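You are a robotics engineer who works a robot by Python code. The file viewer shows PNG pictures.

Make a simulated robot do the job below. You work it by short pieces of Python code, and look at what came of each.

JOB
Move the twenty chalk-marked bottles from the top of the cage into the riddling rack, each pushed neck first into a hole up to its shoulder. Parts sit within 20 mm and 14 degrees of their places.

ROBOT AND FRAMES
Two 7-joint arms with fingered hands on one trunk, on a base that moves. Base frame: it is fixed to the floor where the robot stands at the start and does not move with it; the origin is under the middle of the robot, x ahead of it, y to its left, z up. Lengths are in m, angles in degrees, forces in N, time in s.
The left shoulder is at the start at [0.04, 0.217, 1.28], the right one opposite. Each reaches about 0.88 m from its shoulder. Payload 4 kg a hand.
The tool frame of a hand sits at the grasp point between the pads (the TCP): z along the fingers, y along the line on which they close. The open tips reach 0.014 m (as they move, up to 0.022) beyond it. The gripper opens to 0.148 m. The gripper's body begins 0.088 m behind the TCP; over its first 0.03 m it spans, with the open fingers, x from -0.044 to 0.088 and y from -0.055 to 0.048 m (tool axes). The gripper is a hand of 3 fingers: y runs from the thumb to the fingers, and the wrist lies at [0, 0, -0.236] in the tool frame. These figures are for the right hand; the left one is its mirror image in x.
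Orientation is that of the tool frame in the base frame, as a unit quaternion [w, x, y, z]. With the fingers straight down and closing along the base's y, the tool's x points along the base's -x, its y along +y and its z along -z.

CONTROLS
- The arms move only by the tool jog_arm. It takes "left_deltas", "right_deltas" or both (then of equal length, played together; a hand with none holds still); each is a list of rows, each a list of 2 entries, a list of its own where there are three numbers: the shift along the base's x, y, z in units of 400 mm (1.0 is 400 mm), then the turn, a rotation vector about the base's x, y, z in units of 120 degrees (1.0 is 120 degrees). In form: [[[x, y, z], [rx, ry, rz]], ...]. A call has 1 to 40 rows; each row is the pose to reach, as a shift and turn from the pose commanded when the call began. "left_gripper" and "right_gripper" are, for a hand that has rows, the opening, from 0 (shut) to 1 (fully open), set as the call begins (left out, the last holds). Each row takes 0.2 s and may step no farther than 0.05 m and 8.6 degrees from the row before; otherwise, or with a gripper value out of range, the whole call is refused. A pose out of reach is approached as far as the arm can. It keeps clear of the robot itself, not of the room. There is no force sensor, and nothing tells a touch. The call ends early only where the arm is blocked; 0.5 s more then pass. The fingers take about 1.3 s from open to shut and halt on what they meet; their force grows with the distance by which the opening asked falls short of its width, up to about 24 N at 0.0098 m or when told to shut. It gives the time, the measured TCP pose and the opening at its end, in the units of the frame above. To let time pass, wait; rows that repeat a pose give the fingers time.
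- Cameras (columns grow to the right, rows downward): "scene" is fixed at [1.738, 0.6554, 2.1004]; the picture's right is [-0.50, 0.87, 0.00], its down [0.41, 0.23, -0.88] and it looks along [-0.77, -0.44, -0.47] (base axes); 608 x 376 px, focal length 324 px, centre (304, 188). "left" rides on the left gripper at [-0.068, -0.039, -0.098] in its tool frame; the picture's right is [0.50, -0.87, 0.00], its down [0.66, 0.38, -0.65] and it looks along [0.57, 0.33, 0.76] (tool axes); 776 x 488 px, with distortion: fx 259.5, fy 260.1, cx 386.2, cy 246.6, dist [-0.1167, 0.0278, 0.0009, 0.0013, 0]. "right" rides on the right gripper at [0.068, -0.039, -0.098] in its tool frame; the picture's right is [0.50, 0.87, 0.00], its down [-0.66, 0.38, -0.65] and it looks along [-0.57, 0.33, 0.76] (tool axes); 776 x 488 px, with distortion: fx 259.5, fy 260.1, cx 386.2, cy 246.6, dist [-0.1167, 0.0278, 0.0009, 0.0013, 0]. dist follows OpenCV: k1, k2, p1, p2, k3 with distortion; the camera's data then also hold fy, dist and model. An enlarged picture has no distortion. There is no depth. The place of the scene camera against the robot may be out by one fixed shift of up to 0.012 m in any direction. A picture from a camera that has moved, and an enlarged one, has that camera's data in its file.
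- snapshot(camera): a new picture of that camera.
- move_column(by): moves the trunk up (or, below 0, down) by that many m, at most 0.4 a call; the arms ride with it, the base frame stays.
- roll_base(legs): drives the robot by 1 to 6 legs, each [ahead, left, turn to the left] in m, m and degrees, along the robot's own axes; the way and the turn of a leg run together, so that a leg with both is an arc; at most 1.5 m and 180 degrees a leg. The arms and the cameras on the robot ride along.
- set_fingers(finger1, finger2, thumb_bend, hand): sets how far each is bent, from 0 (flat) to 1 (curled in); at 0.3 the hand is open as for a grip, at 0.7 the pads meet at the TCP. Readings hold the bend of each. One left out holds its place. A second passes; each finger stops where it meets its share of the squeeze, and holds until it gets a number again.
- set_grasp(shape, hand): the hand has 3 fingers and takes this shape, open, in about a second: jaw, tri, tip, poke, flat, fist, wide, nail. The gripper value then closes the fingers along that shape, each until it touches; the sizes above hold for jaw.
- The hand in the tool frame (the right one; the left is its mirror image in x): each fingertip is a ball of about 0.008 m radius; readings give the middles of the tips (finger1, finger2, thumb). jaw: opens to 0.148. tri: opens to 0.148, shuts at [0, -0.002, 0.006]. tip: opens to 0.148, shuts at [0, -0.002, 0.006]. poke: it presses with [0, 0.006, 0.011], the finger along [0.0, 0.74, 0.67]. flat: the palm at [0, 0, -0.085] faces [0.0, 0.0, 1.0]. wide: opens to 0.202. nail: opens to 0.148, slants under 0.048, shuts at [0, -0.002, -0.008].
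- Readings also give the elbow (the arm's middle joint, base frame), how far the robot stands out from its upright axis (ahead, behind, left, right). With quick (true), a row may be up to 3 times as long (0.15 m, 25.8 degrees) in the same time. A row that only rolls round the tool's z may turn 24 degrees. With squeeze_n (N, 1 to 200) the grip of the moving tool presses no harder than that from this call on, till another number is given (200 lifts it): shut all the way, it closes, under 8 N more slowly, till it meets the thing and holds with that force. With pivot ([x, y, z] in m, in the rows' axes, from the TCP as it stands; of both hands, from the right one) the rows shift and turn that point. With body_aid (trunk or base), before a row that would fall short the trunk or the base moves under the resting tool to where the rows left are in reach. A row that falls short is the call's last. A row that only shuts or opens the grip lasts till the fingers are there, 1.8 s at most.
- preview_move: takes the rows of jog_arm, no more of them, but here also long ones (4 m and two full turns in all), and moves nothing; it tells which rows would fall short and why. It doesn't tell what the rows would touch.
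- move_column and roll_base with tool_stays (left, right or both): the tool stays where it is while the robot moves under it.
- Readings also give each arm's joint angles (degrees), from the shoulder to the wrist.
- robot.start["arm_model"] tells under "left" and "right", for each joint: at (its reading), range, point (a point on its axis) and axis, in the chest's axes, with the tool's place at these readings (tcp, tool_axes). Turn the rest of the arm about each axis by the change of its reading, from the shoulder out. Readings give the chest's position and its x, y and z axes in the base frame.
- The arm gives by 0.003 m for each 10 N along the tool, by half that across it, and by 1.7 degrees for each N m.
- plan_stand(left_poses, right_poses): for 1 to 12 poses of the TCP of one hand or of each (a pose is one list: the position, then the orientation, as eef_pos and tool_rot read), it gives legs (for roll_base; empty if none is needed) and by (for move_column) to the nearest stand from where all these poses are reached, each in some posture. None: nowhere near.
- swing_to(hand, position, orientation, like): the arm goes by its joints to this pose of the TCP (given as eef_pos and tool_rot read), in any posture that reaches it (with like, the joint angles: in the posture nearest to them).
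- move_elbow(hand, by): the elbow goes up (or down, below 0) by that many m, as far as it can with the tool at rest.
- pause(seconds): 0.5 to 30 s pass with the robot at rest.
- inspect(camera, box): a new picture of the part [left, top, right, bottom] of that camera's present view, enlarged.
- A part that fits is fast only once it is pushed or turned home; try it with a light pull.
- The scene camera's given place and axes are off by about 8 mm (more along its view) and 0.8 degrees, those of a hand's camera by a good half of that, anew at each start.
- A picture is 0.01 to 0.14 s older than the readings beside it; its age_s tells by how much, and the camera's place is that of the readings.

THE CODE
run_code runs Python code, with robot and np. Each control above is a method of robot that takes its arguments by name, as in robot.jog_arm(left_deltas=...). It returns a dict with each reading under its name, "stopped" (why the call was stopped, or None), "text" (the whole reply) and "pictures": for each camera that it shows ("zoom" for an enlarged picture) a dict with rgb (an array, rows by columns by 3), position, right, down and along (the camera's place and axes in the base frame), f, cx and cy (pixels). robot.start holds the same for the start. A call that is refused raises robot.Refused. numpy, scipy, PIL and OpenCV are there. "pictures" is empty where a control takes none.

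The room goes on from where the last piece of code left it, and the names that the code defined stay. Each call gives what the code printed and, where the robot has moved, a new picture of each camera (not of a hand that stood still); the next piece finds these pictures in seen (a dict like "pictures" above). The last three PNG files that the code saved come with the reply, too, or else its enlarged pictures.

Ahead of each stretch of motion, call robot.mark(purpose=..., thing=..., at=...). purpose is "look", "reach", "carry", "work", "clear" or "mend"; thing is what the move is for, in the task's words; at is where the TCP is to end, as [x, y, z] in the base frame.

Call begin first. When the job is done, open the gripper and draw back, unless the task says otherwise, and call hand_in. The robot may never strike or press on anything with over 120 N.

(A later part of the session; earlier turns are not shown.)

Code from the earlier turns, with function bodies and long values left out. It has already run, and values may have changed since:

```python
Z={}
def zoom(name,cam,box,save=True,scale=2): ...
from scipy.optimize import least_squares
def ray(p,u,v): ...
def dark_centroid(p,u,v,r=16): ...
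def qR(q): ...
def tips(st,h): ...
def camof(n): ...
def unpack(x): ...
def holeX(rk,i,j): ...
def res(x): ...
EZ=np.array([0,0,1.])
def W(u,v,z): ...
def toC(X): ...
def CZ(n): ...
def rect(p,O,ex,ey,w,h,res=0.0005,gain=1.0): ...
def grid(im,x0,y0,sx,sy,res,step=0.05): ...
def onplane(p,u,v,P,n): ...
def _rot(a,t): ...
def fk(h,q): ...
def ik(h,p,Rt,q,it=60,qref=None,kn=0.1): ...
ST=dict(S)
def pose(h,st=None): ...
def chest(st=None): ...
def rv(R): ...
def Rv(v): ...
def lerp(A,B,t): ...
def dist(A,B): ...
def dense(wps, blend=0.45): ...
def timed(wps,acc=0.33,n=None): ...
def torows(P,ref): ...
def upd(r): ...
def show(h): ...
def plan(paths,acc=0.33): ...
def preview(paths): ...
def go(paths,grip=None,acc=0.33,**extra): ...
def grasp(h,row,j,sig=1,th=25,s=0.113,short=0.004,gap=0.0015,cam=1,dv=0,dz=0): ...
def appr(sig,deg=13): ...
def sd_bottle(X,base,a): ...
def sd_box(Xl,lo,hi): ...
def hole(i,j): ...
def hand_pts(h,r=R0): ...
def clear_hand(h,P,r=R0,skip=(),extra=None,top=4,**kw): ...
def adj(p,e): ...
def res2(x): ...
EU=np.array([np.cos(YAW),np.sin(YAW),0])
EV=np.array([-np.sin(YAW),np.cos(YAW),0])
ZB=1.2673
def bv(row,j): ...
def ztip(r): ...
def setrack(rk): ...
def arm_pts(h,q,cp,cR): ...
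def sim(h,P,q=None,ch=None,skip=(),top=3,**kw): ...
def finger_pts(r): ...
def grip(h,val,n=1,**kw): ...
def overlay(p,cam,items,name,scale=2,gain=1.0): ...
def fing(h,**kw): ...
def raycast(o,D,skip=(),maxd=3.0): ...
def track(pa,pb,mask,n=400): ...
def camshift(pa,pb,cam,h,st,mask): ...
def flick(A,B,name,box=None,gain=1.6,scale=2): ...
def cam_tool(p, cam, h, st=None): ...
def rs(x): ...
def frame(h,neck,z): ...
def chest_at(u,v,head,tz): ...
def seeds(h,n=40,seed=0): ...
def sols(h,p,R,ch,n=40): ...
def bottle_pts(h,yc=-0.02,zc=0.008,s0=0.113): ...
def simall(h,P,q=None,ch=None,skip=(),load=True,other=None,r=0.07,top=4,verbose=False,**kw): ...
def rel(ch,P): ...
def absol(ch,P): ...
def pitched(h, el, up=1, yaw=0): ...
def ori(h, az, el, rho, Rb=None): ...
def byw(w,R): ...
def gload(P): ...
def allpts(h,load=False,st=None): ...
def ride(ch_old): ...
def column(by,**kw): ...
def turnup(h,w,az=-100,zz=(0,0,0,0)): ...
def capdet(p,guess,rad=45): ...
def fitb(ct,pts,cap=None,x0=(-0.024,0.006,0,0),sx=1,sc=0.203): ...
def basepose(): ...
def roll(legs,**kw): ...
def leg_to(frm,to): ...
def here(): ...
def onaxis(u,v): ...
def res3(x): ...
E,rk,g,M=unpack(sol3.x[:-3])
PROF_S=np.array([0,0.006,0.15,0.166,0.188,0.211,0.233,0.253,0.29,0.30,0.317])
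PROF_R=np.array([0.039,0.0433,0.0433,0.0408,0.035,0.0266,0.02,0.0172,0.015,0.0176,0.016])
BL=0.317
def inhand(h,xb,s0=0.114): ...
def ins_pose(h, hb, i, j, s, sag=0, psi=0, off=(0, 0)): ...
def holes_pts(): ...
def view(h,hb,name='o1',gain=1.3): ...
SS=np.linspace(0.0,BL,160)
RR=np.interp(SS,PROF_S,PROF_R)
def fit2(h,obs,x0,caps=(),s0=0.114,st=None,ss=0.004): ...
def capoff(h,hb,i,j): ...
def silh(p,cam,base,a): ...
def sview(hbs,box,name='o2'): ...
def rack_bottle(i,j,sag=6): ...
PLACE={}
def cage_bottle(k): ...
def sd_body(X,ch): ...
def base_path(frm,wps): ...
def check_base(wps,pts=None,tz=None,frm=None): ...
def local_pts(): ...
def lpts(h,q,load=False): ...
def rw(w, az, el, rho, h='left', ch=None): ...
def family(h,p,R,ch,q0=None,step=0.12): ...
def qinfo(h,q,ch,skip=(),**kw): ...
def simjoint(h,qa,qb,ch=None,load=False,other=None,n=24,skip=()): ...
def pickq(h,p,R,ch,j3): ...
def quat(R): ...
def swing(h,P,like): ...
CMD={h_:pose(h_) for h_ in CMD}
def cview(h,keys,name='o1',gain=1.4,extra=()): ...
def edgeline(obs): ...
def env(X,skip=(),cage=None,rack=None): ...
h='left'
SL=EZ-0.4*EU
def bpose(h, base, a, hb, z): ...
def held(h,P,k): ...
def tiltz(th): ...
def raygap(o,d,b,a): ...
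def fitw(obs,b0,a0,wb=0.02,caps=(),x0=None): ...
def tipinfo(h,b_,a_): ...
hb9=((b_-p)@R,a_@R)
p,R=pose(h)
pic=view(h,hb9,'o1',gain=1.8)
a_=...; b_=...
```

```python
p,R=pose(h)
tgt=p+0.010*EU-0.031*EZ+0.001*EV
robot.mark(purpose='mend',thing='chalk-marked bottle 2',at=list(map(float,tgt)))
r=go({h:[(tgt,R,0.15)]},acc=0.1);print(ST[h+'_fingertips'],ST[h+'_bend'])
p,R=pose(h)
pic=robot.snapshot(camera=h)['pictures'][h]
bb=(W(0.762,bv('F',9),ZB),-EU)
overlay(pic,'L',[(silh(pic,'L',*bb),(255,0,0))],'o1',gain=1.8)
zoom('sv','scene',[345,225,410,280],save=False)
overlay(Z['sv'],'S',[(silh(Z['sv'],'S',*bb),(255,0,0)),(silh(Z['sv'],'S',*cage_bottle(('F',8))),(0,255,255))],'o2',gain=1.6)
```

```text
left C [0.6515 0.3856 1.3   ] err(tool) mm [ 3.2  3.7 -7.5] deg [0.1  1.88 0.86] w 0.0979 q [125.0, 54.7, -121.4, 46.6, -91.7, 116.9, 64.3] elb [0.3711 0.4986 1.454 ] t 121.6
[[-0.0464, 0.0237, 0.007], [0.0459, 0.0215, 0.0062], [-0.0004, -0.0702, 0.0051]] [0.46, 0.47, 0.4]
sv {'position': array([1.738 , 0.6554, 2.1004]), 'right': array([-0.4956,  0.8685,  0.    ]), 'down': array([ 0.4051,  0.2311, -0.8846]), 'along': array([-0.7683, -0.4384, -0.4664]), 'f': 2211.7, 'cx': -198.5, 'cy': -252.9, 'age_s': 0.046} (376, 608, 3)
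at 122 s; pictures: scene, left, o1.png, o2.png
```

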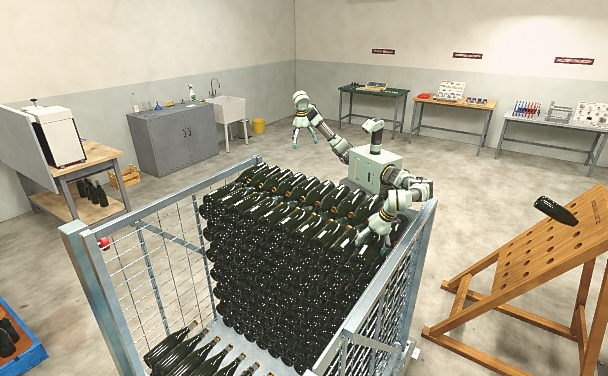

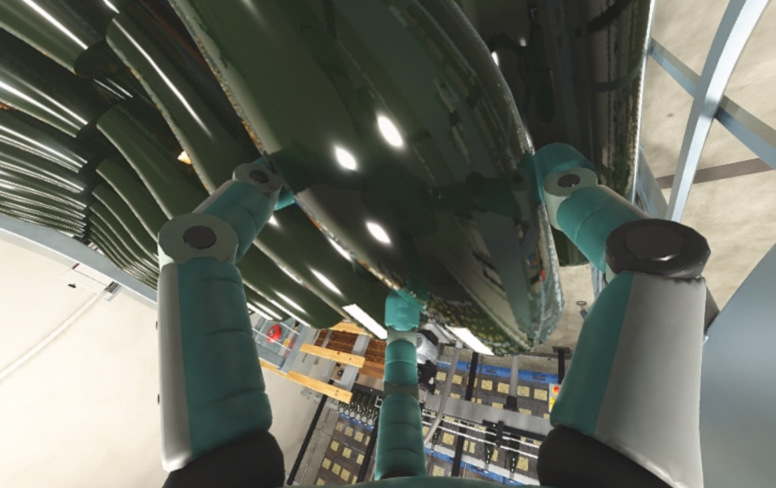

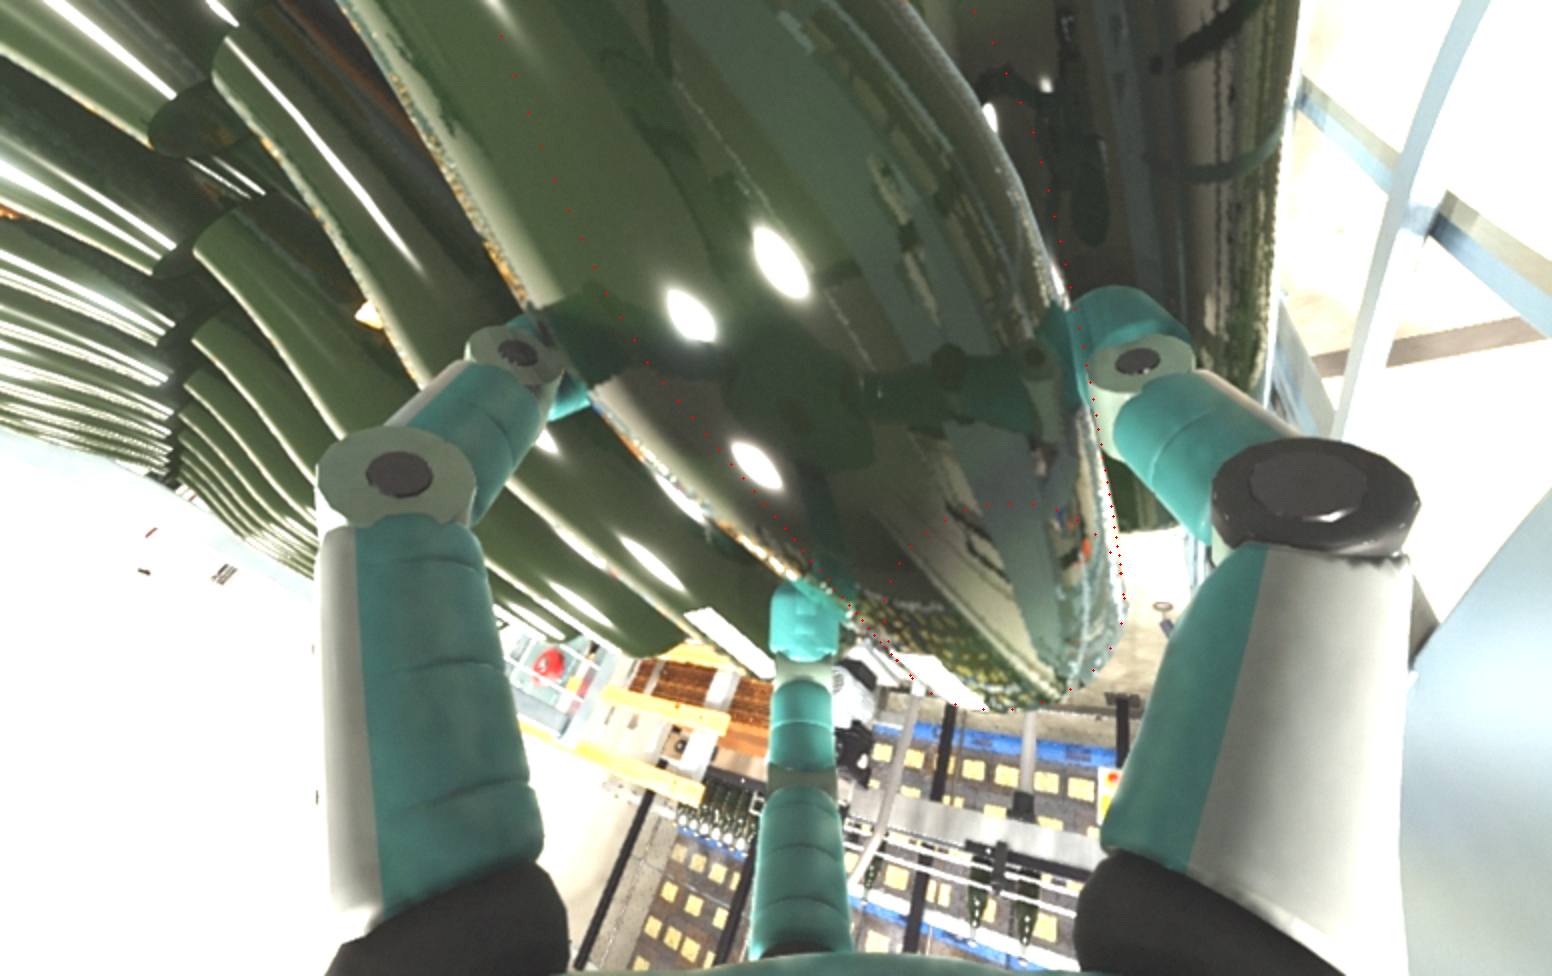

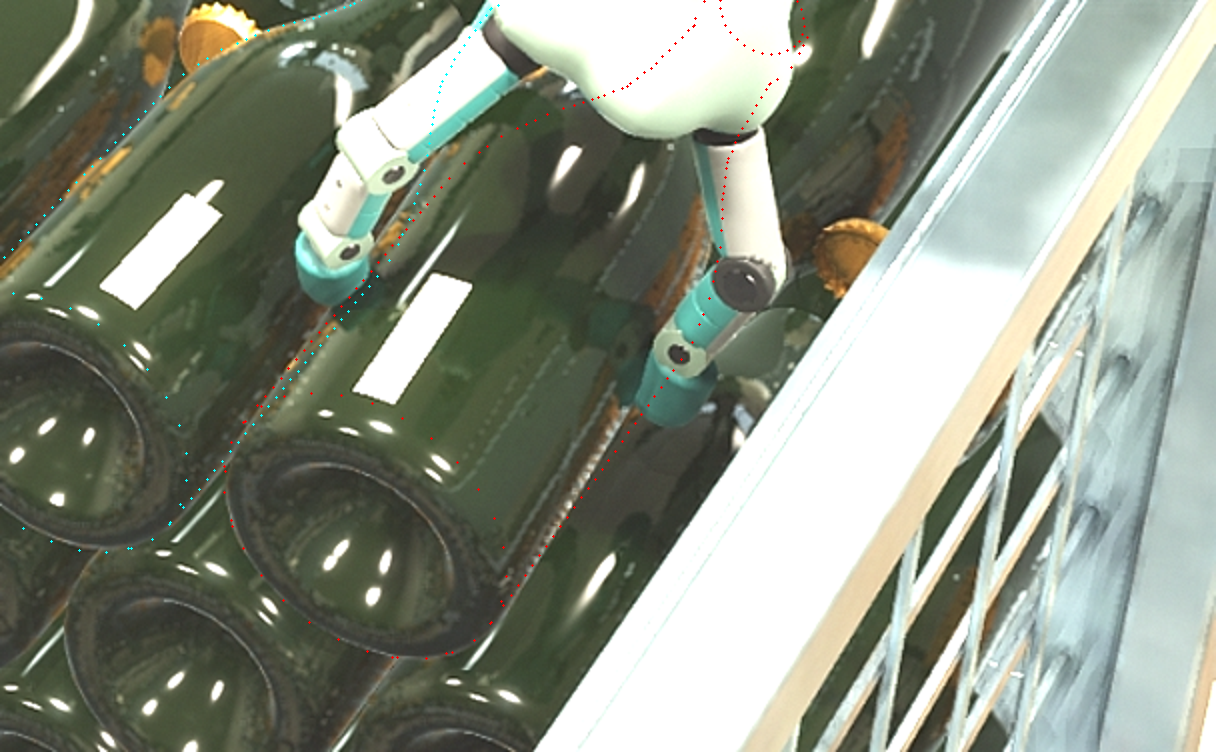

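```python
b_,a_=fitw([(pic,'L',np.array([(335,0),(420,150),(505,290),(620,432),(720,528),(860,632),(990,712),(910,0),(990,120),(1050,250),(1115,520),(1122,610)])/2),(Z['sv'],'S',np.array([(262,415),(315,340),(555,515),(610,420),(420,657),(226,500)])/2)],b_,a_,x0=[0,0,-10,0,-15])
print('tool',np.round((b_+0.11*a_-p)@R,4),np.round(a_@R,3));tipinfo(h,b_,a_);print('F8');tipinfo(h,*cage_bottle(('F',8)))
print(qinfo(h,np.radians(ST[h+'_joint angles']),chest()))
zoom('sv2','scene',[380,175,440,225])
```

```text
base [0.7628 0.4015 1.2648] s=.11 [0.6536 0.3994 1.2783] axis [-0.992 -0.02   0.123] res [-0.5  0.5  0.2 -0.9  0.5 -0.4  0.6 -0.1 -0.2  0.9  0.4 -1.2 -1.8 -2.1 -1.7 -2.2 -0.1  0.1 -0.8]
tool [ 0.0014 -0.0211  0.0147] [-0.987  0.078 -0.139]
s 0.162 r 0.0409 dir [ 0.07 -0.91  0.4 ] [ 0.08  1.   -0.01]
s 0.071 r 0.0481 dir [ 0.09 -0.76  0.64] [ 0.12  0.95 -0.29]
s 0.109 r 0.0501 dir [-0.04  0.98 -0.2 ] [-0.05 -0.98 -0.19]
F8
s 0.166 r 0.0641 dir [0.   0.85 0.53] [ 0.02 -0.58 -0.81]
s 0.074 r 0.0679 dir [0.   0.84 0.54] [ 0.02 -0.56 -0.83]
s 0.119 r 0.1419 dir [-0.    1.    0.01] [ 0.   -0.92 -0.39]
([125, 55, -121, 47, -92, 117, 64], [0.37, 0.5, 1.45], 'railL', 0.016, 26)
sv2 {'position': array([1.738 , 0.6554, 2.1004]), 'right': array([-0.4956,  0.8685,  0.    ]), 'down': array([ 0.4051,  0.2311, -0.8846]), 'along': array([-0.7683, -0.4384, -0.4664]), 'f': 2432.8, 'cx': -493.1, 'cy': 97.8, 'age_s': 0.046} (376, 608, 3)
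at 122 s; pictures: sv2.png
```

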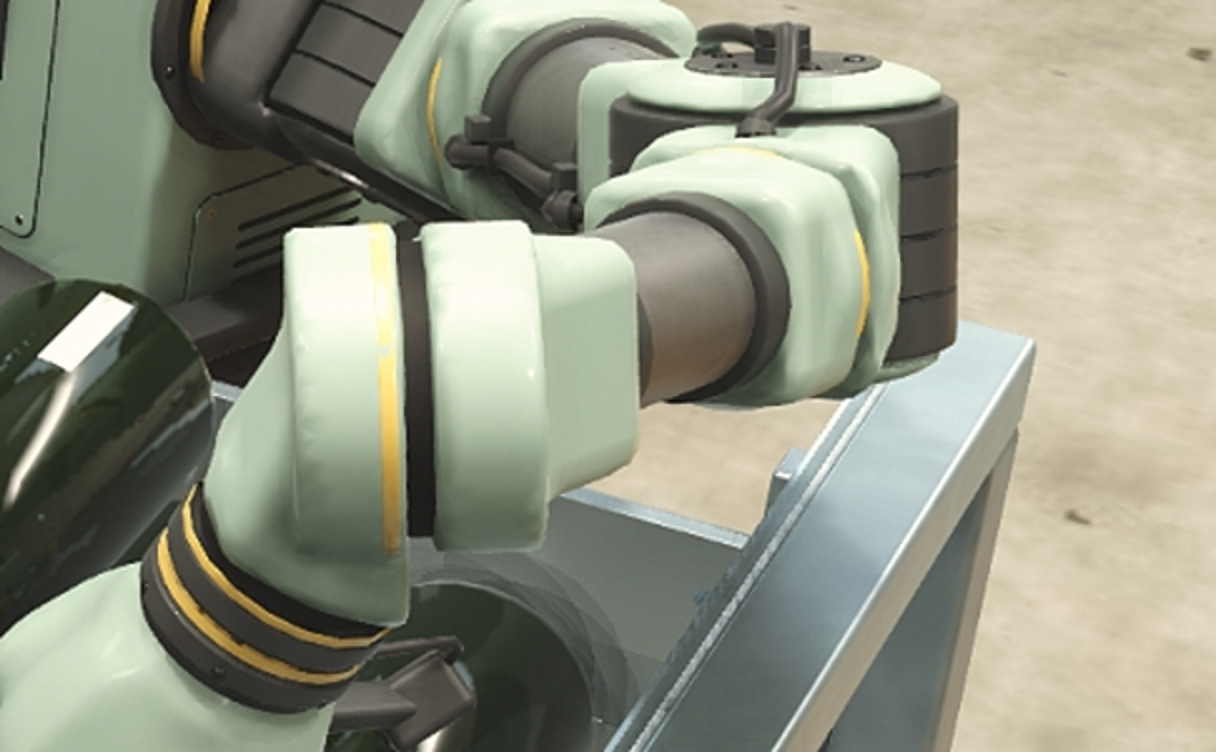

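```python
q=np.radians(ST[h+'_joint angles']);cp,cR=chest();t_,Rm,P_,Ax=fk(h,q)
Ep=cp+cR@P_[3];ax=cR@Ax[3];print(toC(Ep),toC(ax),toC(ST[h+'_elbow']))
print([np.round(toC(cp+cR@x),3).tolist() for x in P_])
e1=np.cross(ax,EU);e1/=np.linalg.norm(e1);e2=np.cross(ax,e1);th=np.linspace(0,2*np.pi,80)[:,None]
ring=lambda hh,rr:Ep+ax*hh+rr*(np.cos(th)*e1+np.sin(th)*e2)
rail=np.array([W(u,v,z) for u in np.linspace(0.22,0.6,60) for v,z in((0.507,1.355),(0.547,1.355))])
overlay(Z['sv2'],'S',[(ring(0.05,0.052),(255,0,0)),(ring(-0.05,0.052),(0,0,255)),(Ep,(255,255,0)),(rail,(0,255,0))],'o1')
```

```text
[0.3678 0.5004 1.4531] [ 0.2465  0.223  -0.9431] [0.3711 0.4986 1.454 ]
[[0.049, 0.25, 1.333], [0.076, 0.314, 1.333], [0.158, 0.377, 1.369], [0.368, 0.5, 1.453], [0.457, 0.513, 1.479], [0.639, 0.48, 1.519], [0.641, 0.458, 1.468]]
at 122 s; pictures: o1.png
```

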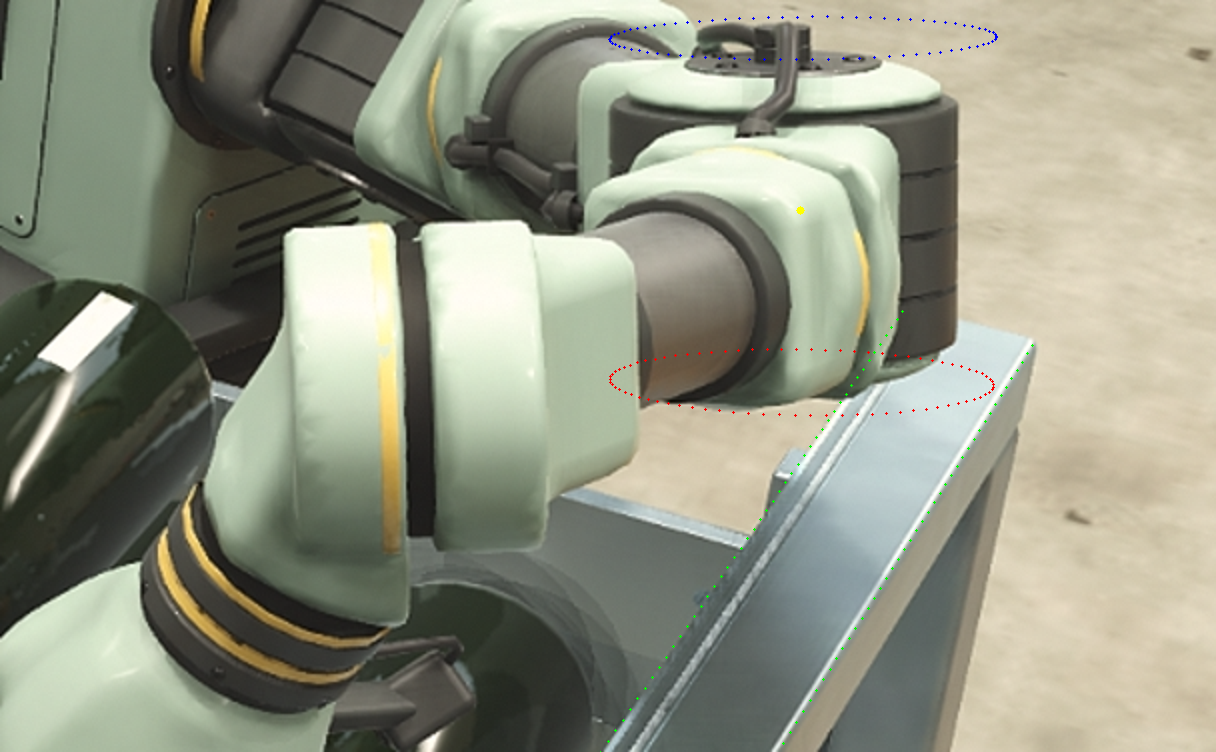

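```python
def arm_pts(h,q,cp,cR):
    t,Rm,P,Ax=fk(h,q);Sx,Ex,Wx=P[1],P[3],P[5];o=[]
    for a,r in((0,0.07),(0.2,0.065),(0.4,0.055),(0.6,0.05),(0.8,0.056),(1,0.06)): o.append([*(Sx+(Ex-Sx)*a),r])
    for a,r in((0.25,0.058),(0.5,0.045),(0.75,0.055),(1,0.063)): o.append([*(Ex+(Wx-Ex)*a),r])
    o=np.array(o);o[:,:3]=cp+o[:,:3]@cR.T;return o
def unload(h,wps,bias=np.zeros(3)):
    # shift waypoints so that the commanded pose, not the deflected one, ends on them
    p,R=pose(h);d=p-CMD[h][0]-bias;dR=R@CMD[h][1].T
    return [(w[0]+d,dR@w[1],*w[2:]) for w in wps]
p,R=pose(h);hb9=((b_-p)@R,a_@R)
a_end=-EU*np.cos(np.radians(2.5))-EZ*np.sin(np.radians(2.5));b_end=W(0.666,bv('F',9)+0.001,ZB+0.002)
Pend=bpose(h,b_end,a_end,hb9,tiltz(20))
drag=[(p-0.07*EU+0.001*EZ,R,0.35,0.03),(*Pend,0.2)]
print(toC(Pend[0]),toC(Pend[1].T))
P=timed([(p,R,1)]+drag,acc=0.15)
qe=simall(h,P,load=False,r=0.06,top=6,skip=(('F',9),))
PLACE[('F',9)]=(b_end,a_end)
SSb=np.linspace(0,0.31,32);Xb=b_end+SSb[:,None]*a_end
print({k:round(float((v-np.interp(SSb,PROF_S,PROF_R)).min()),4) for k,v in env(Xb,skip=(('F',9),)).items() if k in('F8','N8','lowN','lowF','railL')})
print(PROF_S,PROF_R)
```

```text
[0.5502 0.3867 1.2847] [[ 0.9793 -0.0266  0.2005]
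 [-0.0925 -0.9404  0.3272]
 [ 0.1798 -0.339  -0.9235]]
{'deg': [139, 77, -118, 94, -103, 107, 92], 'err': 0.0001, 'margin': (25.9, 3, 0), 'dq': 6, 'n': 11, 'elb': [0.29, 0.61, 1.41], 'clear': [('arm-railL', (-0.03, 10, 3)), ('hand-F8', (0.01, 6, 0)), ('hand-railL', (0.018, 0, 25)), ('hand-lowF', (0.027, 0, 20)), ('hand-lowN', (0.052, 10, 20)), ('arm-gate', (0.059, 10, 2))]}
{'N8': 0.0815, 'F8': 0.0084, 'lowN': 0.0024, 'lowF': 0.001, 'railL': 0.0572}
[0.    0.006 0.15  0.166 0.188 0.211 0.233 0.253 0.29  0.3   0.317] [0.039  0.0433 0.0433 0.0408 0.035  0.0266 0.02   0.0172 0.015  0.0176 0.016 ]
at 122 s; pictures: none, as the robot has not moved
```

```python
q0=np.radians(ST[h+'_joint angles'])
for tl in(10,5,0):
    Pend=bpose(h,b_end,a_end,hb9,tiltz(tl));Pm=bpose(h,b_-0.06*EU,a_,hb9,tiltz((tl+23)/2))
    P=timed([(p,R,1),(*Pm,0.35,0.03),(*Pend,0.2)],acc=0.15)
    print(tl,toC(Pend[0]-0.236*Pend[1][:,2]));qe=simall(h,P,load=False,r=0.052,top=4,skip=(('F',9),))
def wrap(h,b,a,s=0.105,zc=-0.018,yc=-0.016,th=0):
    # tool pose round a lying bottle, camera on the base side; th leans the wrist to the left
    return bpose(h,b,a,(np.array([-s*(1 if h=='left' else -1),yc,zc]),np.array([1.0 if h=='left' else -1.0,0,0])),tiltz(th))
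Pw=wrap(h,b_end,a_end);print(toC(Pw[0]),toC(Pw[1].T))
for st in[here(),(-0.10,0.127,-22.4),(-0.0415,0.07,-22.4),(-0.09,0.08,-22.4),(-0.0415,0.127,-5),(-0.0415,0.06,-5)]:
    ch=chest_at(*st,chest()[0][2]-1.28);print(np.round(st,3))
    for nm,PP in(('wrap',Pw),('drag',bpose(h,b_end,a_end,hb9,tiltz(10))),('now',(p,R))):
        F_=family(h,*PP,ch)
        if F_: print('  ',nm,qinfo(h,min(F_,key=lambda q:abs(np.degrees(q[2])+122)),ch))
```

```text
10 [0.5074 0.424  1.5103]
{'deg': [141, 72, -123, 96, -110, 110, 95], 'err': 0.0001, 'margin': (24.5, 3, 11), 'dq': 7, 'n': 12, 'elb': [0.3, 0.59, 1.43], 'clear': [('arm-railL', (-0.015, 11, 3)), ('hand-F8', (0.005, 6, 0)), ('hand-railL', (0.016, 0, 25)), ('hand-lowF', (0.032, 0, 20))]}
5 [0.5074 0.4023 1.5114]
{'deg': [142, 69, -125, 97, -112, 112, 96], 'err': 0.0, 'margin': (22.4, 3, 12), 'dq': 7, 'n': 13, 'elb': [0.3, 0.58, 1.44], 'clear': [('arm-railL', (-0.005, 12, 3)), ('hand-F8', (0.002, 8, 0)), ('hand-railL', (0.016, 0, 25)), ('hand-lowF', (0.032, 0, 20))]}
0 [0.5074 0.3806 1.5105]
{'deg': [142, 66, -127, 98, -115, 113, 97], 'err': 0.0, 'margin': (20.4, 3, 14), 'dq': 6, 'n': 15, 'elb': [0.31, 0.57, 1.45], 'clear': [('hand-F8', (-0.001, 11, 0)), ('arm-railL', (0.004, 14, 3)), ('hand-railL', (0.016, 0, 25)), ('hand-lowF', (0.032, 0, 20))]}
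[0.5619 0.4175 1.2467] [[-0.999   0.     -0.0436]
 [-0.      1.      0.    ]
 [ 0.0436 -0.     -0.999 ]]
[ -0.042   0.128 -22.45 ]
   wrap ([131, 68, -120, 88, -118, 121, -92], [0.32, 0.57, 1.43], 'railL', -0.01, 27)
   drag ([139, 72, -120, 96, -111, 111, 94], [0.3, 0.59, 1.43], 'railL', -0.016, 27)
   now ([123, 54, -120, 45, -92, 117, 63], [0.37, 0.49, 1.45], 'railL', 0.022, 27)
[ -0.1     0.127 -22.4  ]
   wrap ([127, 59, -124, 70, -112, 114, -99], [0.3, 0.52, 1.45], 'railL', 0.007, 23)
   drag ([132, 65, -120, 81, -107, 107, 87], [0.27, 0.56, 1.44], 'railL', 0.001, 27)
[ -0.042   0.07  -22.4  ]
   wrap ([135, 72, -122, 83, -124, 125, -103], [0.3, 0.53, 1.42], 'railL', -0.012, 25)
   drag ([144, 77, -123, 92, -116, 117, 83], [0.28, 0.55, 1.41], 'railL', -0.024, 24)
   now ([122, 53, -121, 31, -98, 127, 47], [0.38, 0.43, 1.45], 'railL', 0.047, 26)
[ -0.09   0.08 -22.4 ]
   wrap ([129, 64, -123, 69, -117, 118, -106], [0.29, 0.5, 1.44], 'railL', 0.011, 24)
   drag ([137, 70, -122, 80, -110, 111, 80], [0.26, 0.53, 1.43], 'railL', -0.002, 25)
[-0.042  0.127 -5.   ]
   wrap ([121, 40, -120, 71, -100, 106, -94], [0.3, 0.53, 1.47], 'railL', 0.025, 27)
   drag ([127, 45, -121, 81, -90, 92, 93], [0.26, 0.56, 1.49], 'railL', 0.033, 26)
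[-0.042  0.06  -5.   ]
   wrap ([120, 45, -120, 66, -104, 109, -104], [0.28, 0.49, 1.46], 'railL', 0.035, 27)
   drag ([128, 50, -123, 77, -91, 96, 82], [0.25, 0.52, 1.48], 'railL', 0.037, 24)
at 122 s; pictures: none, as the robot has not moved
```

```python
Pm=bpose(h,b_-0.022*EU,a_,hb9,tiltz(17))
q1=simall(h,timed([(p,R,1),(*Pm,0.25)],acc=0.15),load=False,r=0.052,top=4,skip=(('F',9),))
u0,v0,h0=here();st1=(u0-0.075,v0,h0);ch=chest_at(*st1,chest()[0][2]-1.28)
Pend=bpose(h,b_end,a_end,hb9,tiltz(12))
q2=simall(h,timed([(Pm[0]-0.075*EU,Pm[1],1),(*Pend,0.2)],acc=0.15),q=q1,ch=ch,load=False,r=0.052,top=4,skip=(('F',9),))
print(qinfo(h,pickq(h,*Pw,ch,-122),ch),clear_hand(h,[Pw],r=0.078))
print(leg_to(here(),st1))
```

```text
{'deg': [129, 56, -123, 57, -96, 116, 71], 'err': 0.0001, 'margin': (23.9, 3, 3), 'dq': 4, 'n': 4, 'elb': [0.36, 0.51, 1.46], 'clear': [('hand-F8', (0.009, 3, 0)), ('hand-railL', (0.016, 0, 25)), ('arm-railL', (0.021, 3, 4)), ('hand-lowF', (0.032, 0, 20))]}
{'deg': [131, 63, -121, 75, -102, 104, 85], 'err': 0.0, 'margin': (24.2, 3, 0), 'dq': 3, 'n': 8, 'elb': [0.26, 0.55, 1.45], 'clear': [('arm-railL', (0.004, 7, 4)), ('hand-F8', (0.008, 7, 0)), ('hand-railL', (0.02, 0, 25)), ('hand-lowF', (0.041, 7, 20))]}
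([124, 56, -123, 64, -111, 114, -102], [0.29, 0.51, 1.45], 'railL', 0.012, 24) [('F9', (-0.0003, 0, 13)), ('lowF', (-0.0002, 0, 10)), ('F8', (0.0014, 0, 22)), ('lowN', (0.0328, 0, 20))]
[np.float64(-0.06931614007581789), np.float64(-0.02864040371554833), np.float64(0.0)]
at 122 s; pictures: none, as the robot has not moved
```

```python
Pm=bpose(h,b_,a_,hb9,tiltz(17))
st1=(u0-0.096,v0,h0);ch=chest_at(*st1,chest()[0][2]-1.28)
q1=simall(h,timed([(p,R,1),(*Pm,0.25)],acc=0.15),load=False,r=0.052,top=3,skip=(('F',9),))
Pend=bpose(h,b_end,a_end,hb9,tiltz(10))
q2=simall(h,timed([(Pm[0]-0.096*EU,Pm[1],1),(*Pend,0.2)],acc=0.15),q=q1,ch=ch,load=False,r=0.052,top=3,skip=(('F',9),))
robot.mark(purpose='work',thing='chalk-marked bottle 2 (slide it clear of its neighbour)',at=list(map(float,Pend[0])))
r=go({h:unload(h,[(*Pm,0.2)],bias=0.003*EU-0.001*EZ)},acc=0.15);print(ST[h+'_fingertips'])
r=roll([leg_to(here(),st1)]);show(h);print(r['text'][:300]);print(ST[h+'_fingertips'])
p,R=pose(h);pic=view(h,hb9,'o1',gain=1.8)
zoom('sv','scene',[345,210,425,280],save=False)
overlay(Z['sv'],'S',[(silh(Z['sv'],'S',p+R@hb9[0],R@hb9[1]),(255,0,0)),(silh(Z['sv'],'S',*cage_bottle(('F',8))),(0,255,255))],'o2',gain=1.6)
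```

```text
{'deg': [125, 51, -124, 46, -95, 117, 64], 'err': 0.0001, 'margin': (23.3, 3, 3), 'dq': 2, 'n': 4, 'elb': [0.37, 0.48, 1.46], 'clear': [('hand-F8', (0.009, 3, 0)), ('hand-railL', (0.016, 0, 25)), ('arm-railL', (0.024, 0, 4))]}
{'deg': [129, 59, -122, 69, -102, 104, 82], 'err': 0.0, 'margin': (23.7, 3, 0), 'dq': 3, 'n': 8, 'elb': [0.25, 0.53, 1.45], 'clear': [('hand-F8', (0.006, 7, 0)), ('arm-railL', (0.013, 7, 4)), ('hand-railL', (0.02, 0, 25))]}
left C [0.652  0.3843 1.3021] err(tool) mm [ 3.7 -0.1 -2.6] deg [-0.31  0.65  0.62] w 0.0974 q [127.4, 53.9, -123.2, 50.7, -95.5, 116.4, 66.7] elb [0.369  0.4976 1.4602] t 123.3
[[-0.0444, 0.0254, 0.0074], [0.0476, 0.0216, 0.006], [0.0007, -0.0694, 0.0067]]
base (array([-0.1401,  0.1287]), np.float64(-22.334481917288578)) [-0.133, 0.1338, -26.3] out [0.616, 0.276, 0.616, 0.483] t 125.3
left C [0.5505 0.3857 1.3006] err(tool) mm [ 4.9  1.  -0.5] deg [-0.2   0.53  0.5 ] w 0.0968 q [127.2, 53.6, -123.2, 50.1, -95.5, 116.5, 66.5] elb [0.2683 0.4945 1.4604] t 125.3
clock: 125.3
left_eef_pos: [0.5753, 0.3476, 1.3006]
left_tool_rot: [0.149, 0.988, -0.044, 0.016]
left_gripper_width: 0.0968
left_shape: jaw
left_bend: [0.46, 0.46, 0.4]
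left_fingertips: [[-0.0444, 0.0254, 0.0074], [0.0479, 0.0216, 0.0058], [-0.0007, -0.069, 0.0058]]
left_joint angles: [127.2, 53.6, 
[[-0.0444, 0.0254, 0.0074], [0.0479, 0.0216, 0.0058], [-0.0007, -0.069, 0.0058]]
sv {'position': array([1.738 , 0.6554, 2.1004]), 'right': array([-0.4956,  0.8685,  0.    ]), 'down': array([ 0.4051,  0.2311, -0.8846]), 'along': array([-0.7683, -0.4384, -0.4664]), 'f': 1737.7, 'cx': -131.1, 'cy': -118.2, 'age_s': 0.057} (376, 608, 3)
at 125 s; pictures: scene, right, left, o1.png, o2.png
```

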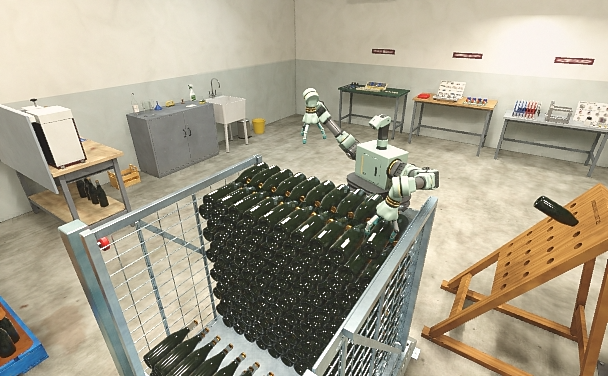

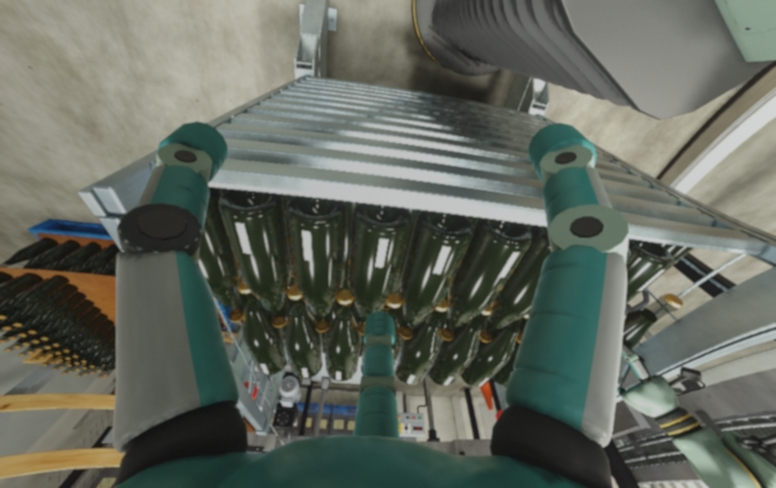

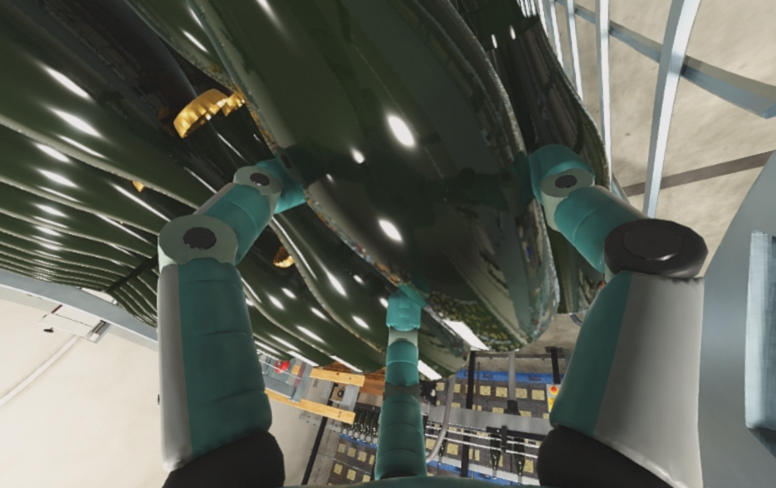

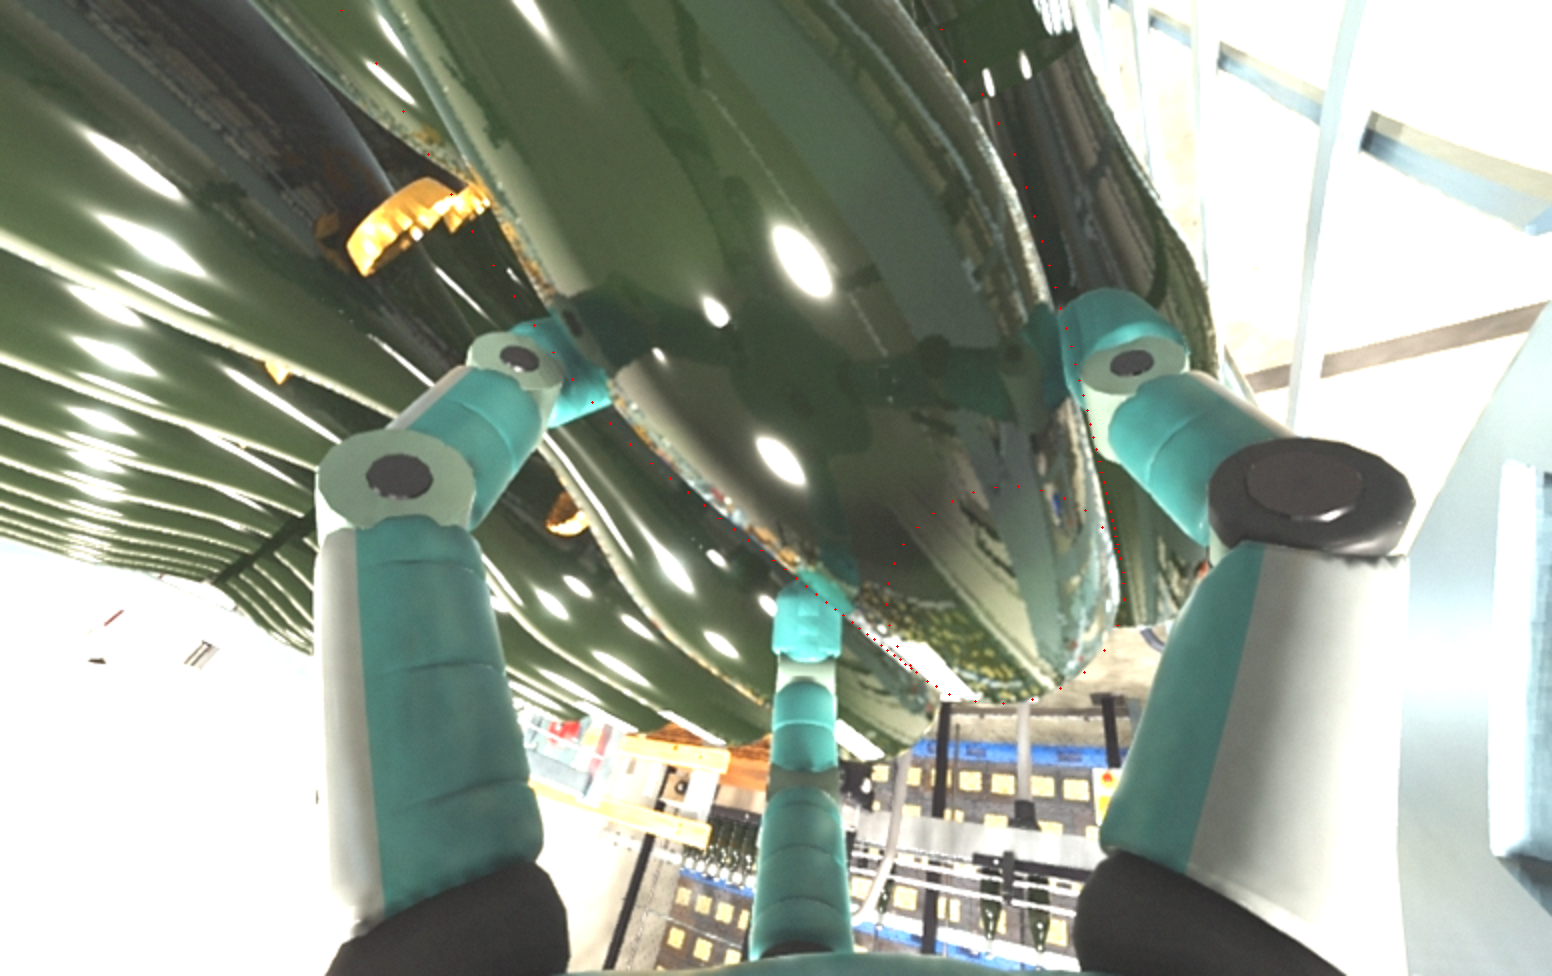

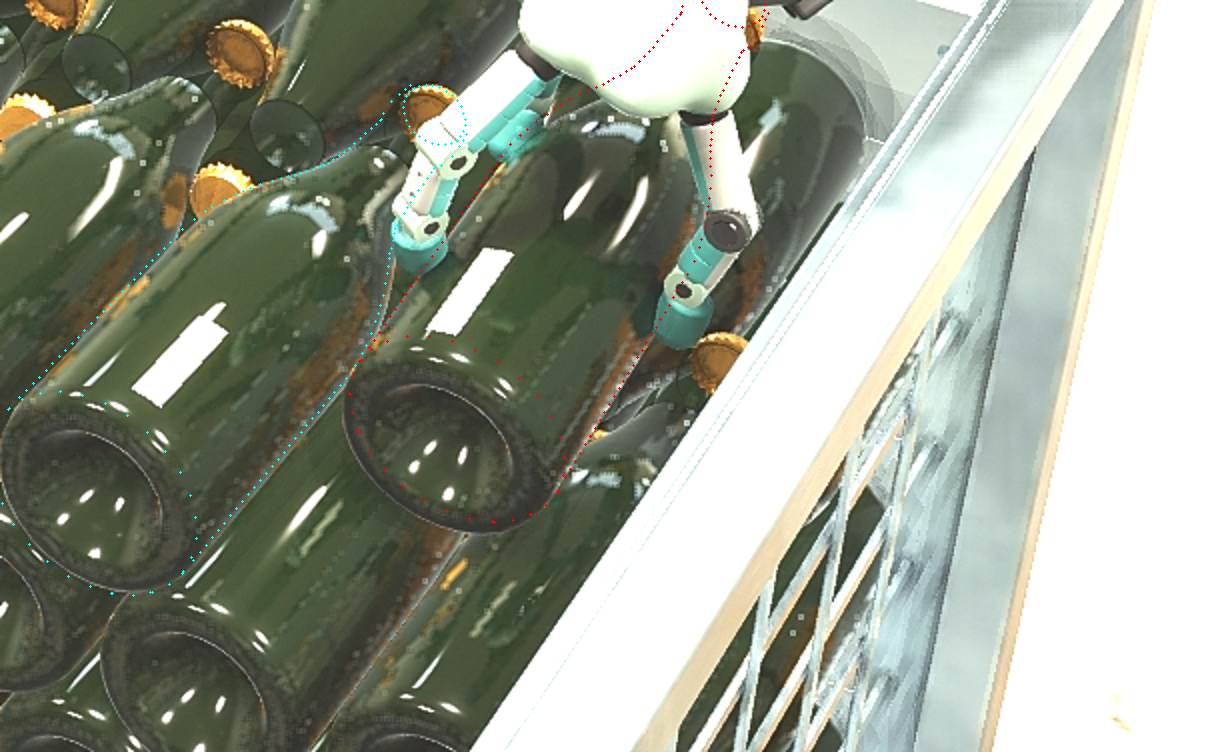

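```python
b_,a_=fitw([(pic,'L',np.array([(372,0),(450,145),(525,275),(640,430),(730,520),(870,630),(995,702),(905,0),(980,120),(1035,260),(1105,520),(1116,600)])/2),(Z['sv'],'S',np.array([(365,355),(600,425),(575,465),(480,533),(344,410)])/2)],p+R@hb9[0],R@hb9[1])
hb9=((b_-p)@R,a_@R);print('tool',np.round((b_+0.11*a_-p)@R,4),np.round(a_@R,3));tipinfo(h,b_,a_)
b_end=W(toC(b_)[0]+0.002,bv('F',9),ZB+0.002)
Pend=bpose(h,b_end,a_end,hb9,tiltz(12));print(toC(Pend[0]))
q2=simall(h,timed([(p,R,1),(*Pend,0.2)],acc=0.15),load=False,r=0.052,top=4,skip=(('F',9),))
```

```text
base [0.6655 0.4028 1.2659] s=.11 [0.556  0.4001 1.2761] axis [-0.995 -0.025  0.093] res [-0.3  0.5  0.  -0.5  1.4  0.   0.8  0.6 -0.2 -0.4 -0.8 -1.2 -0.3  1.   0.7  0.5 -0.1 -0.2]
tool [ 0.0042 -0.021   0.0194] [-0.99   0.078 -0.12 ]
s 0.163 r 0.0429 dir [ 0.06 -0.91  0.42] [ 0.09  0.99 -0.13]
s 0.072 r 0.0494 dir [ 0.08 -0.78  0.63] [ 0.12  0.92 -0.37]
s 0.113 r 0.05 dir [-0.03  1.   -0.03] [-0.04 -0.96 -0.26]
[0.5485 0.3842 1.2865]
{'deg': [129, 58, -121, 66, -100, 105, 79], 'err': 0.0, 'margin': (24.2, 3, 0), 'dq': 3, 'n': 7, 'elb': [0.25, 0.52, 1.45], 'clear': [('hand-F8', (0.01, 6, 0)), ('arm-railL', (0.013, 6, 4)), ('hand-railL', (0.018, 0, 25)), ('hand-lowF', (0.046, 6, 20))]}
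at 125 s; pictures: none, as the robot has not moved
```

```python
r=go({h:[(*Pend,0.2)]},acc=0.12);print(ST[h+'_fingertips'])
p,R=pose(h);pic=view(h,hb9,'o1',gain=1.8)
zoom('sv','scene',[345,200,425,270],save=False)
overlay(Z['sv'],'S',[(silh(Z['sv'],'S',b_end,a_end),(255,0,0))],'o2',gain=1.6)
```

```text
left C [0.5478 0.3852 1.2895] err(tool) mm [ 4.8  0.2 -3.2] deg [-0.4   0.65  0.45] w 0.0963 q [130.3, 59.4, -121.2, 67.2, -101.1, 106.1, 79.1] elb [0.2489 0.5267 1.4577] t 127.4
[[-0.044, 0.024, 0.0072], [0.0475, 0.0201, 0.0065], [-0.0007, -0.069, 0.0058]]
sv {'position': array([1.738 , 0.6554, 2.1004]), 'right': array([-0.4956,  0.8685,  0.    ]), 'down': array([ 0.4051,  0.2311, -0.8846]), 'along': array([-0.7683, -0.4384, -0.4664]), 'f': 1737.7, 'cx': -131.1, 'cy': -64.5, 'age_s': 0.038} (376, 608, 3)
at 127 s; pictures: scene, left, o1.png, o2.png
```

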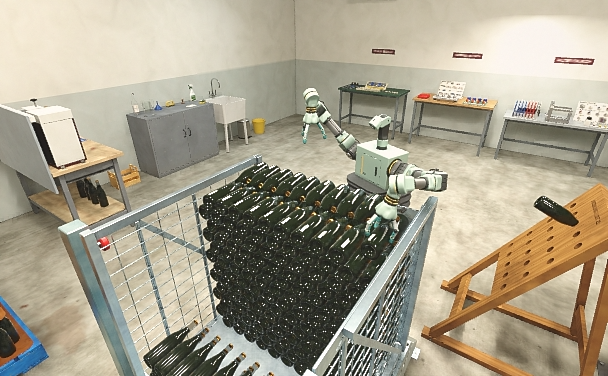

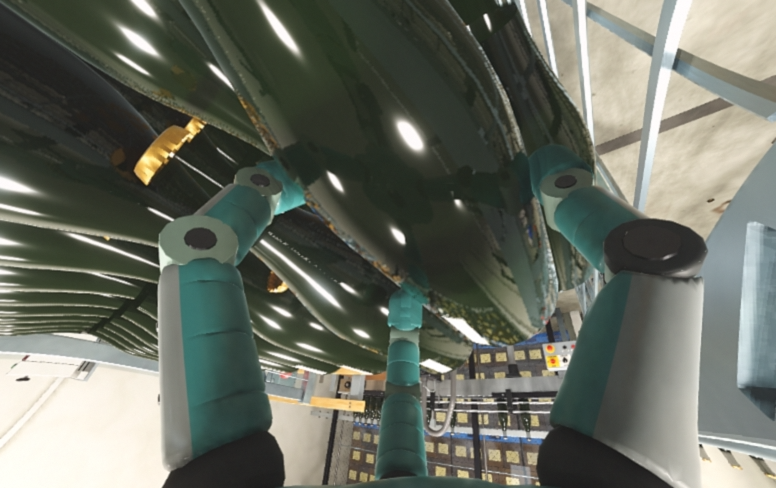

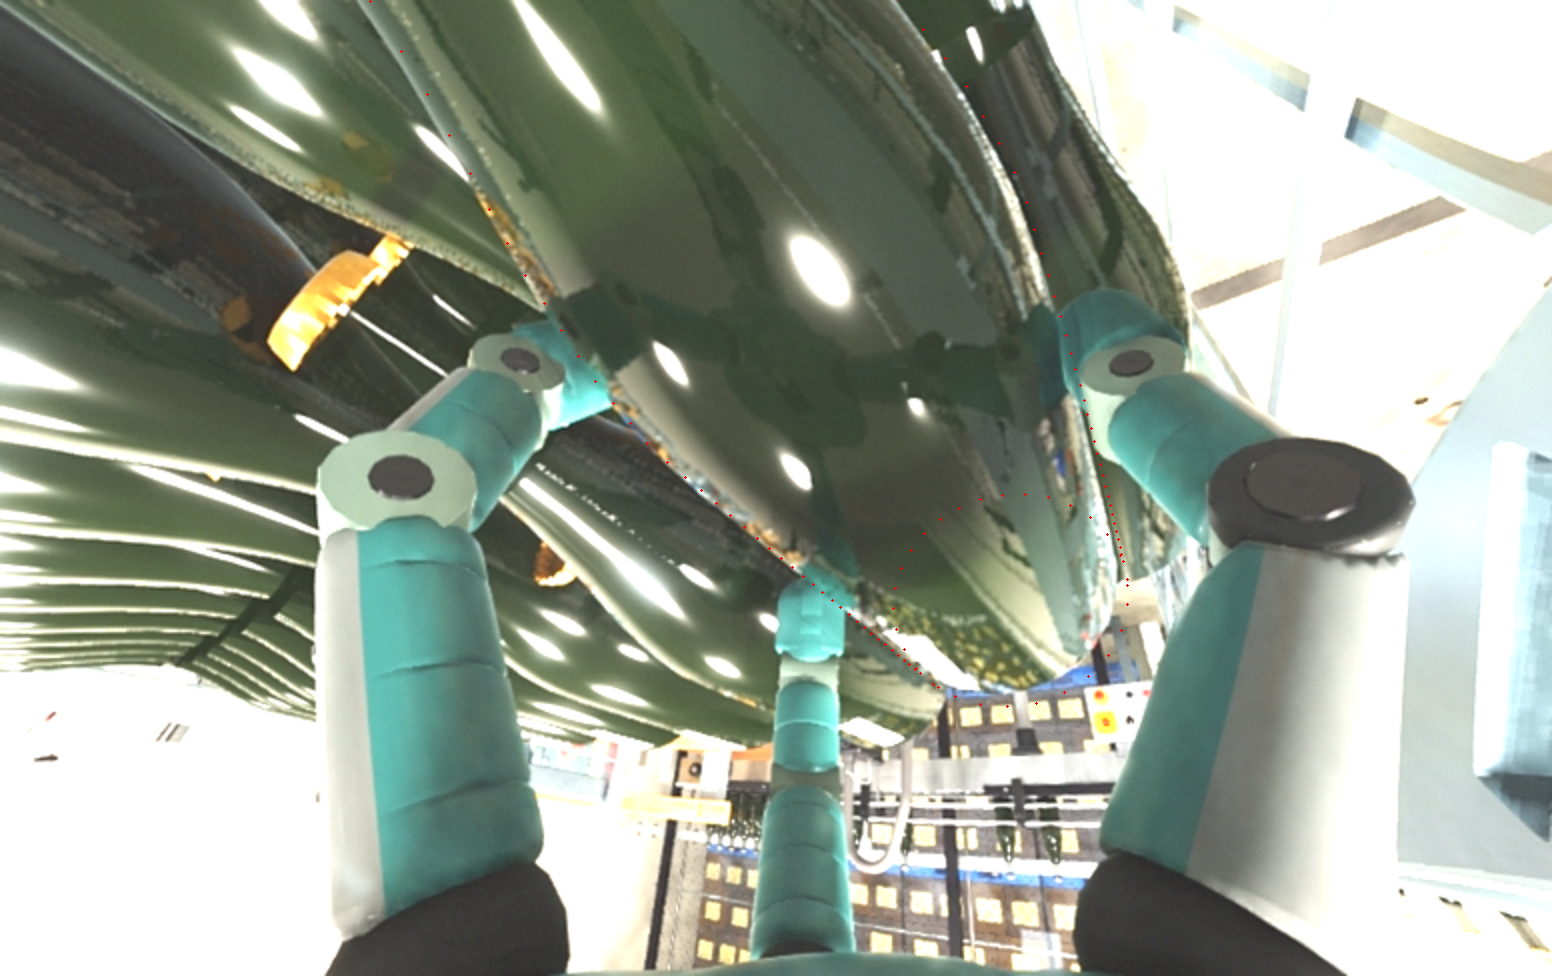

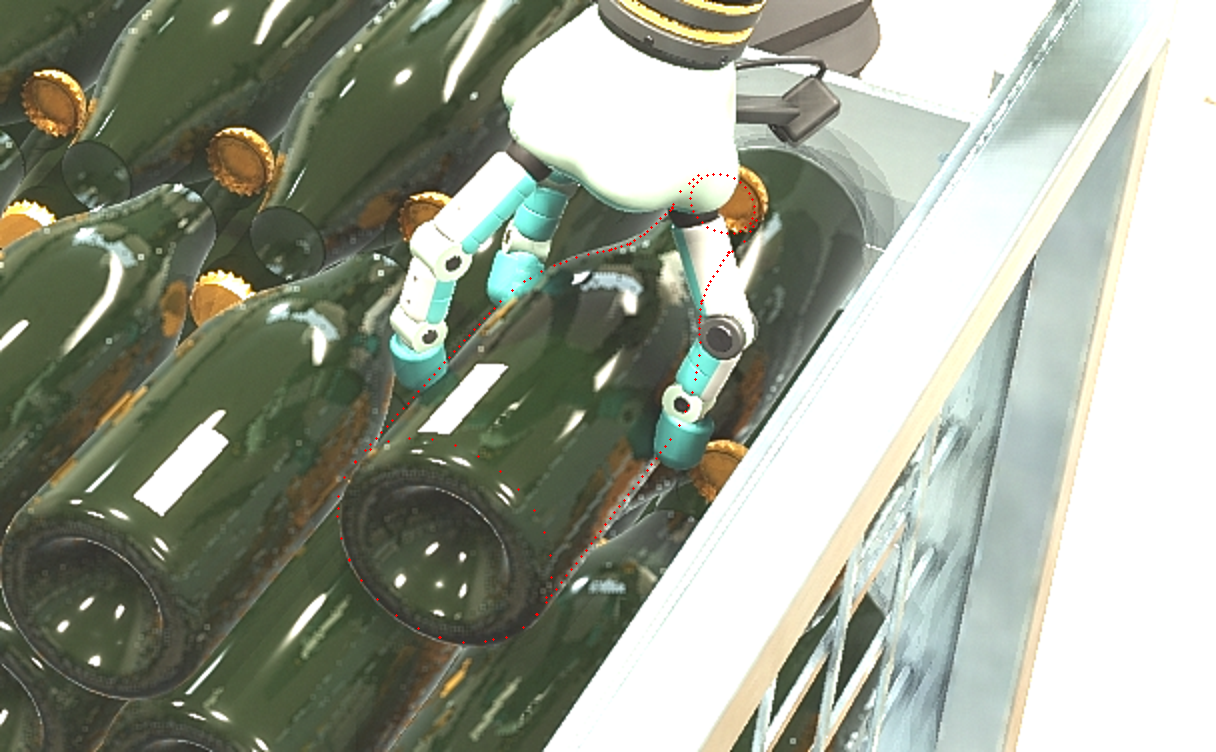

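```python
Pw=wrap(h,b_end,a_end,s=0.108)
Rw=Pw[1];hov=(Pw[0]+0.10*EZ,Rw)
Rz_=lambda d:Rv(EZ*np.radians(d))
R0_=Rz_(180)@Rw
for sg in(1,-1):
    pth=[(p+0.008*EZ,R,0.12,0.004),(p+0.07*EZ-0.005*EV,lerp((p,R),(p,R0_),0.7)[1],0.6,0.02),(W(0.56,0.37,1.375),Rz_(sg*50)@R0_,1),(W(0.56,0.385,1.375),Rz_(sg*125)@R0_,1),(*hov,0.9)]
    q=simall(h,timed([(p,R,1)]+pth),load=False,r=0.082,top=5)
    if abs(np.degrees(q[6])+102)<25: best=pth
robot.mark(purpose='reach',thing='chalk-marked bottle 2',at=list(map(float,Pw[0])))
r=go({h:best},grip={h:1.0})
PLACE[('F',9)]=(b_end,a_end)
pic=cview(h,[('F',9),('F',8)],gain=1.8)
zoom('sv','scene',[345,200,425,270],save=False)
overlay(Z['sv'],'S',[(silh(Z['sv'],'S',b_end,a_end),(255,0,0))],'o2',gain=1.6)
```

```text
{'deg': [110, 26, -147, 2, -124, 164, 172], 'err': 0.1377, 'margin': (0.0, 4, 19), 'dq': 12, 'n': 29, 'elb': [0.33, 0.33, 1.42], 'clear': [('hand-F8', (0.004, 0, 0)), ('hand-F9', (0.011, 0, 20)), ('arm-railL', (0.016, 0, 4)), ('hand-railL', (0.023, 22, 0)), ('hand-lowF', (0.048, 0, 20))]}
{'deg': [131, 40, -141, 36, -100, 125, -125], 'err': 0.0034, 'margin': (0.0, 3, 8), 'dq': 16, 'n': 29, 'elb': [0.28, 0.43, 1.5], 'clear': [('hand-F8', (0.004, 0, 0)), ('hand-F9', (0.011, 0, 20)), ('arm-railL', (0.016, 0, 4)), ('hand-railL', (0.023, 22, 10)), ('hand-lowF', (0.048, 0, 20))]}
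left C [0.5595 0.3695 1.3714] err(tool) mm [ 36.2  28.8 -29.8] deg [  -5.59    0.18 -131.37] w 0.1476 q [123.4, 28.7, -138.9, 13.9, -113.2, 146.0, -15.3] elb [0.3026 0.3511 1.4919] t 130.0
sv {'position': array([1.738 , 0.6554, 2.1004]), 'right': array([-0.4956,  0.8685,  0.    ]), 'down': array([ 0.4051,  0.2311, -0.8846]), 'along': array([-0.7683, -0.4384, -0.4664]), 'f': 1737.7, 'cx': -131.1, 'cy': -64.5, 'age_s': 0.101} (376, 608, 3)
at 130 s; pictures: scene, left, o1.png, o2.png
```

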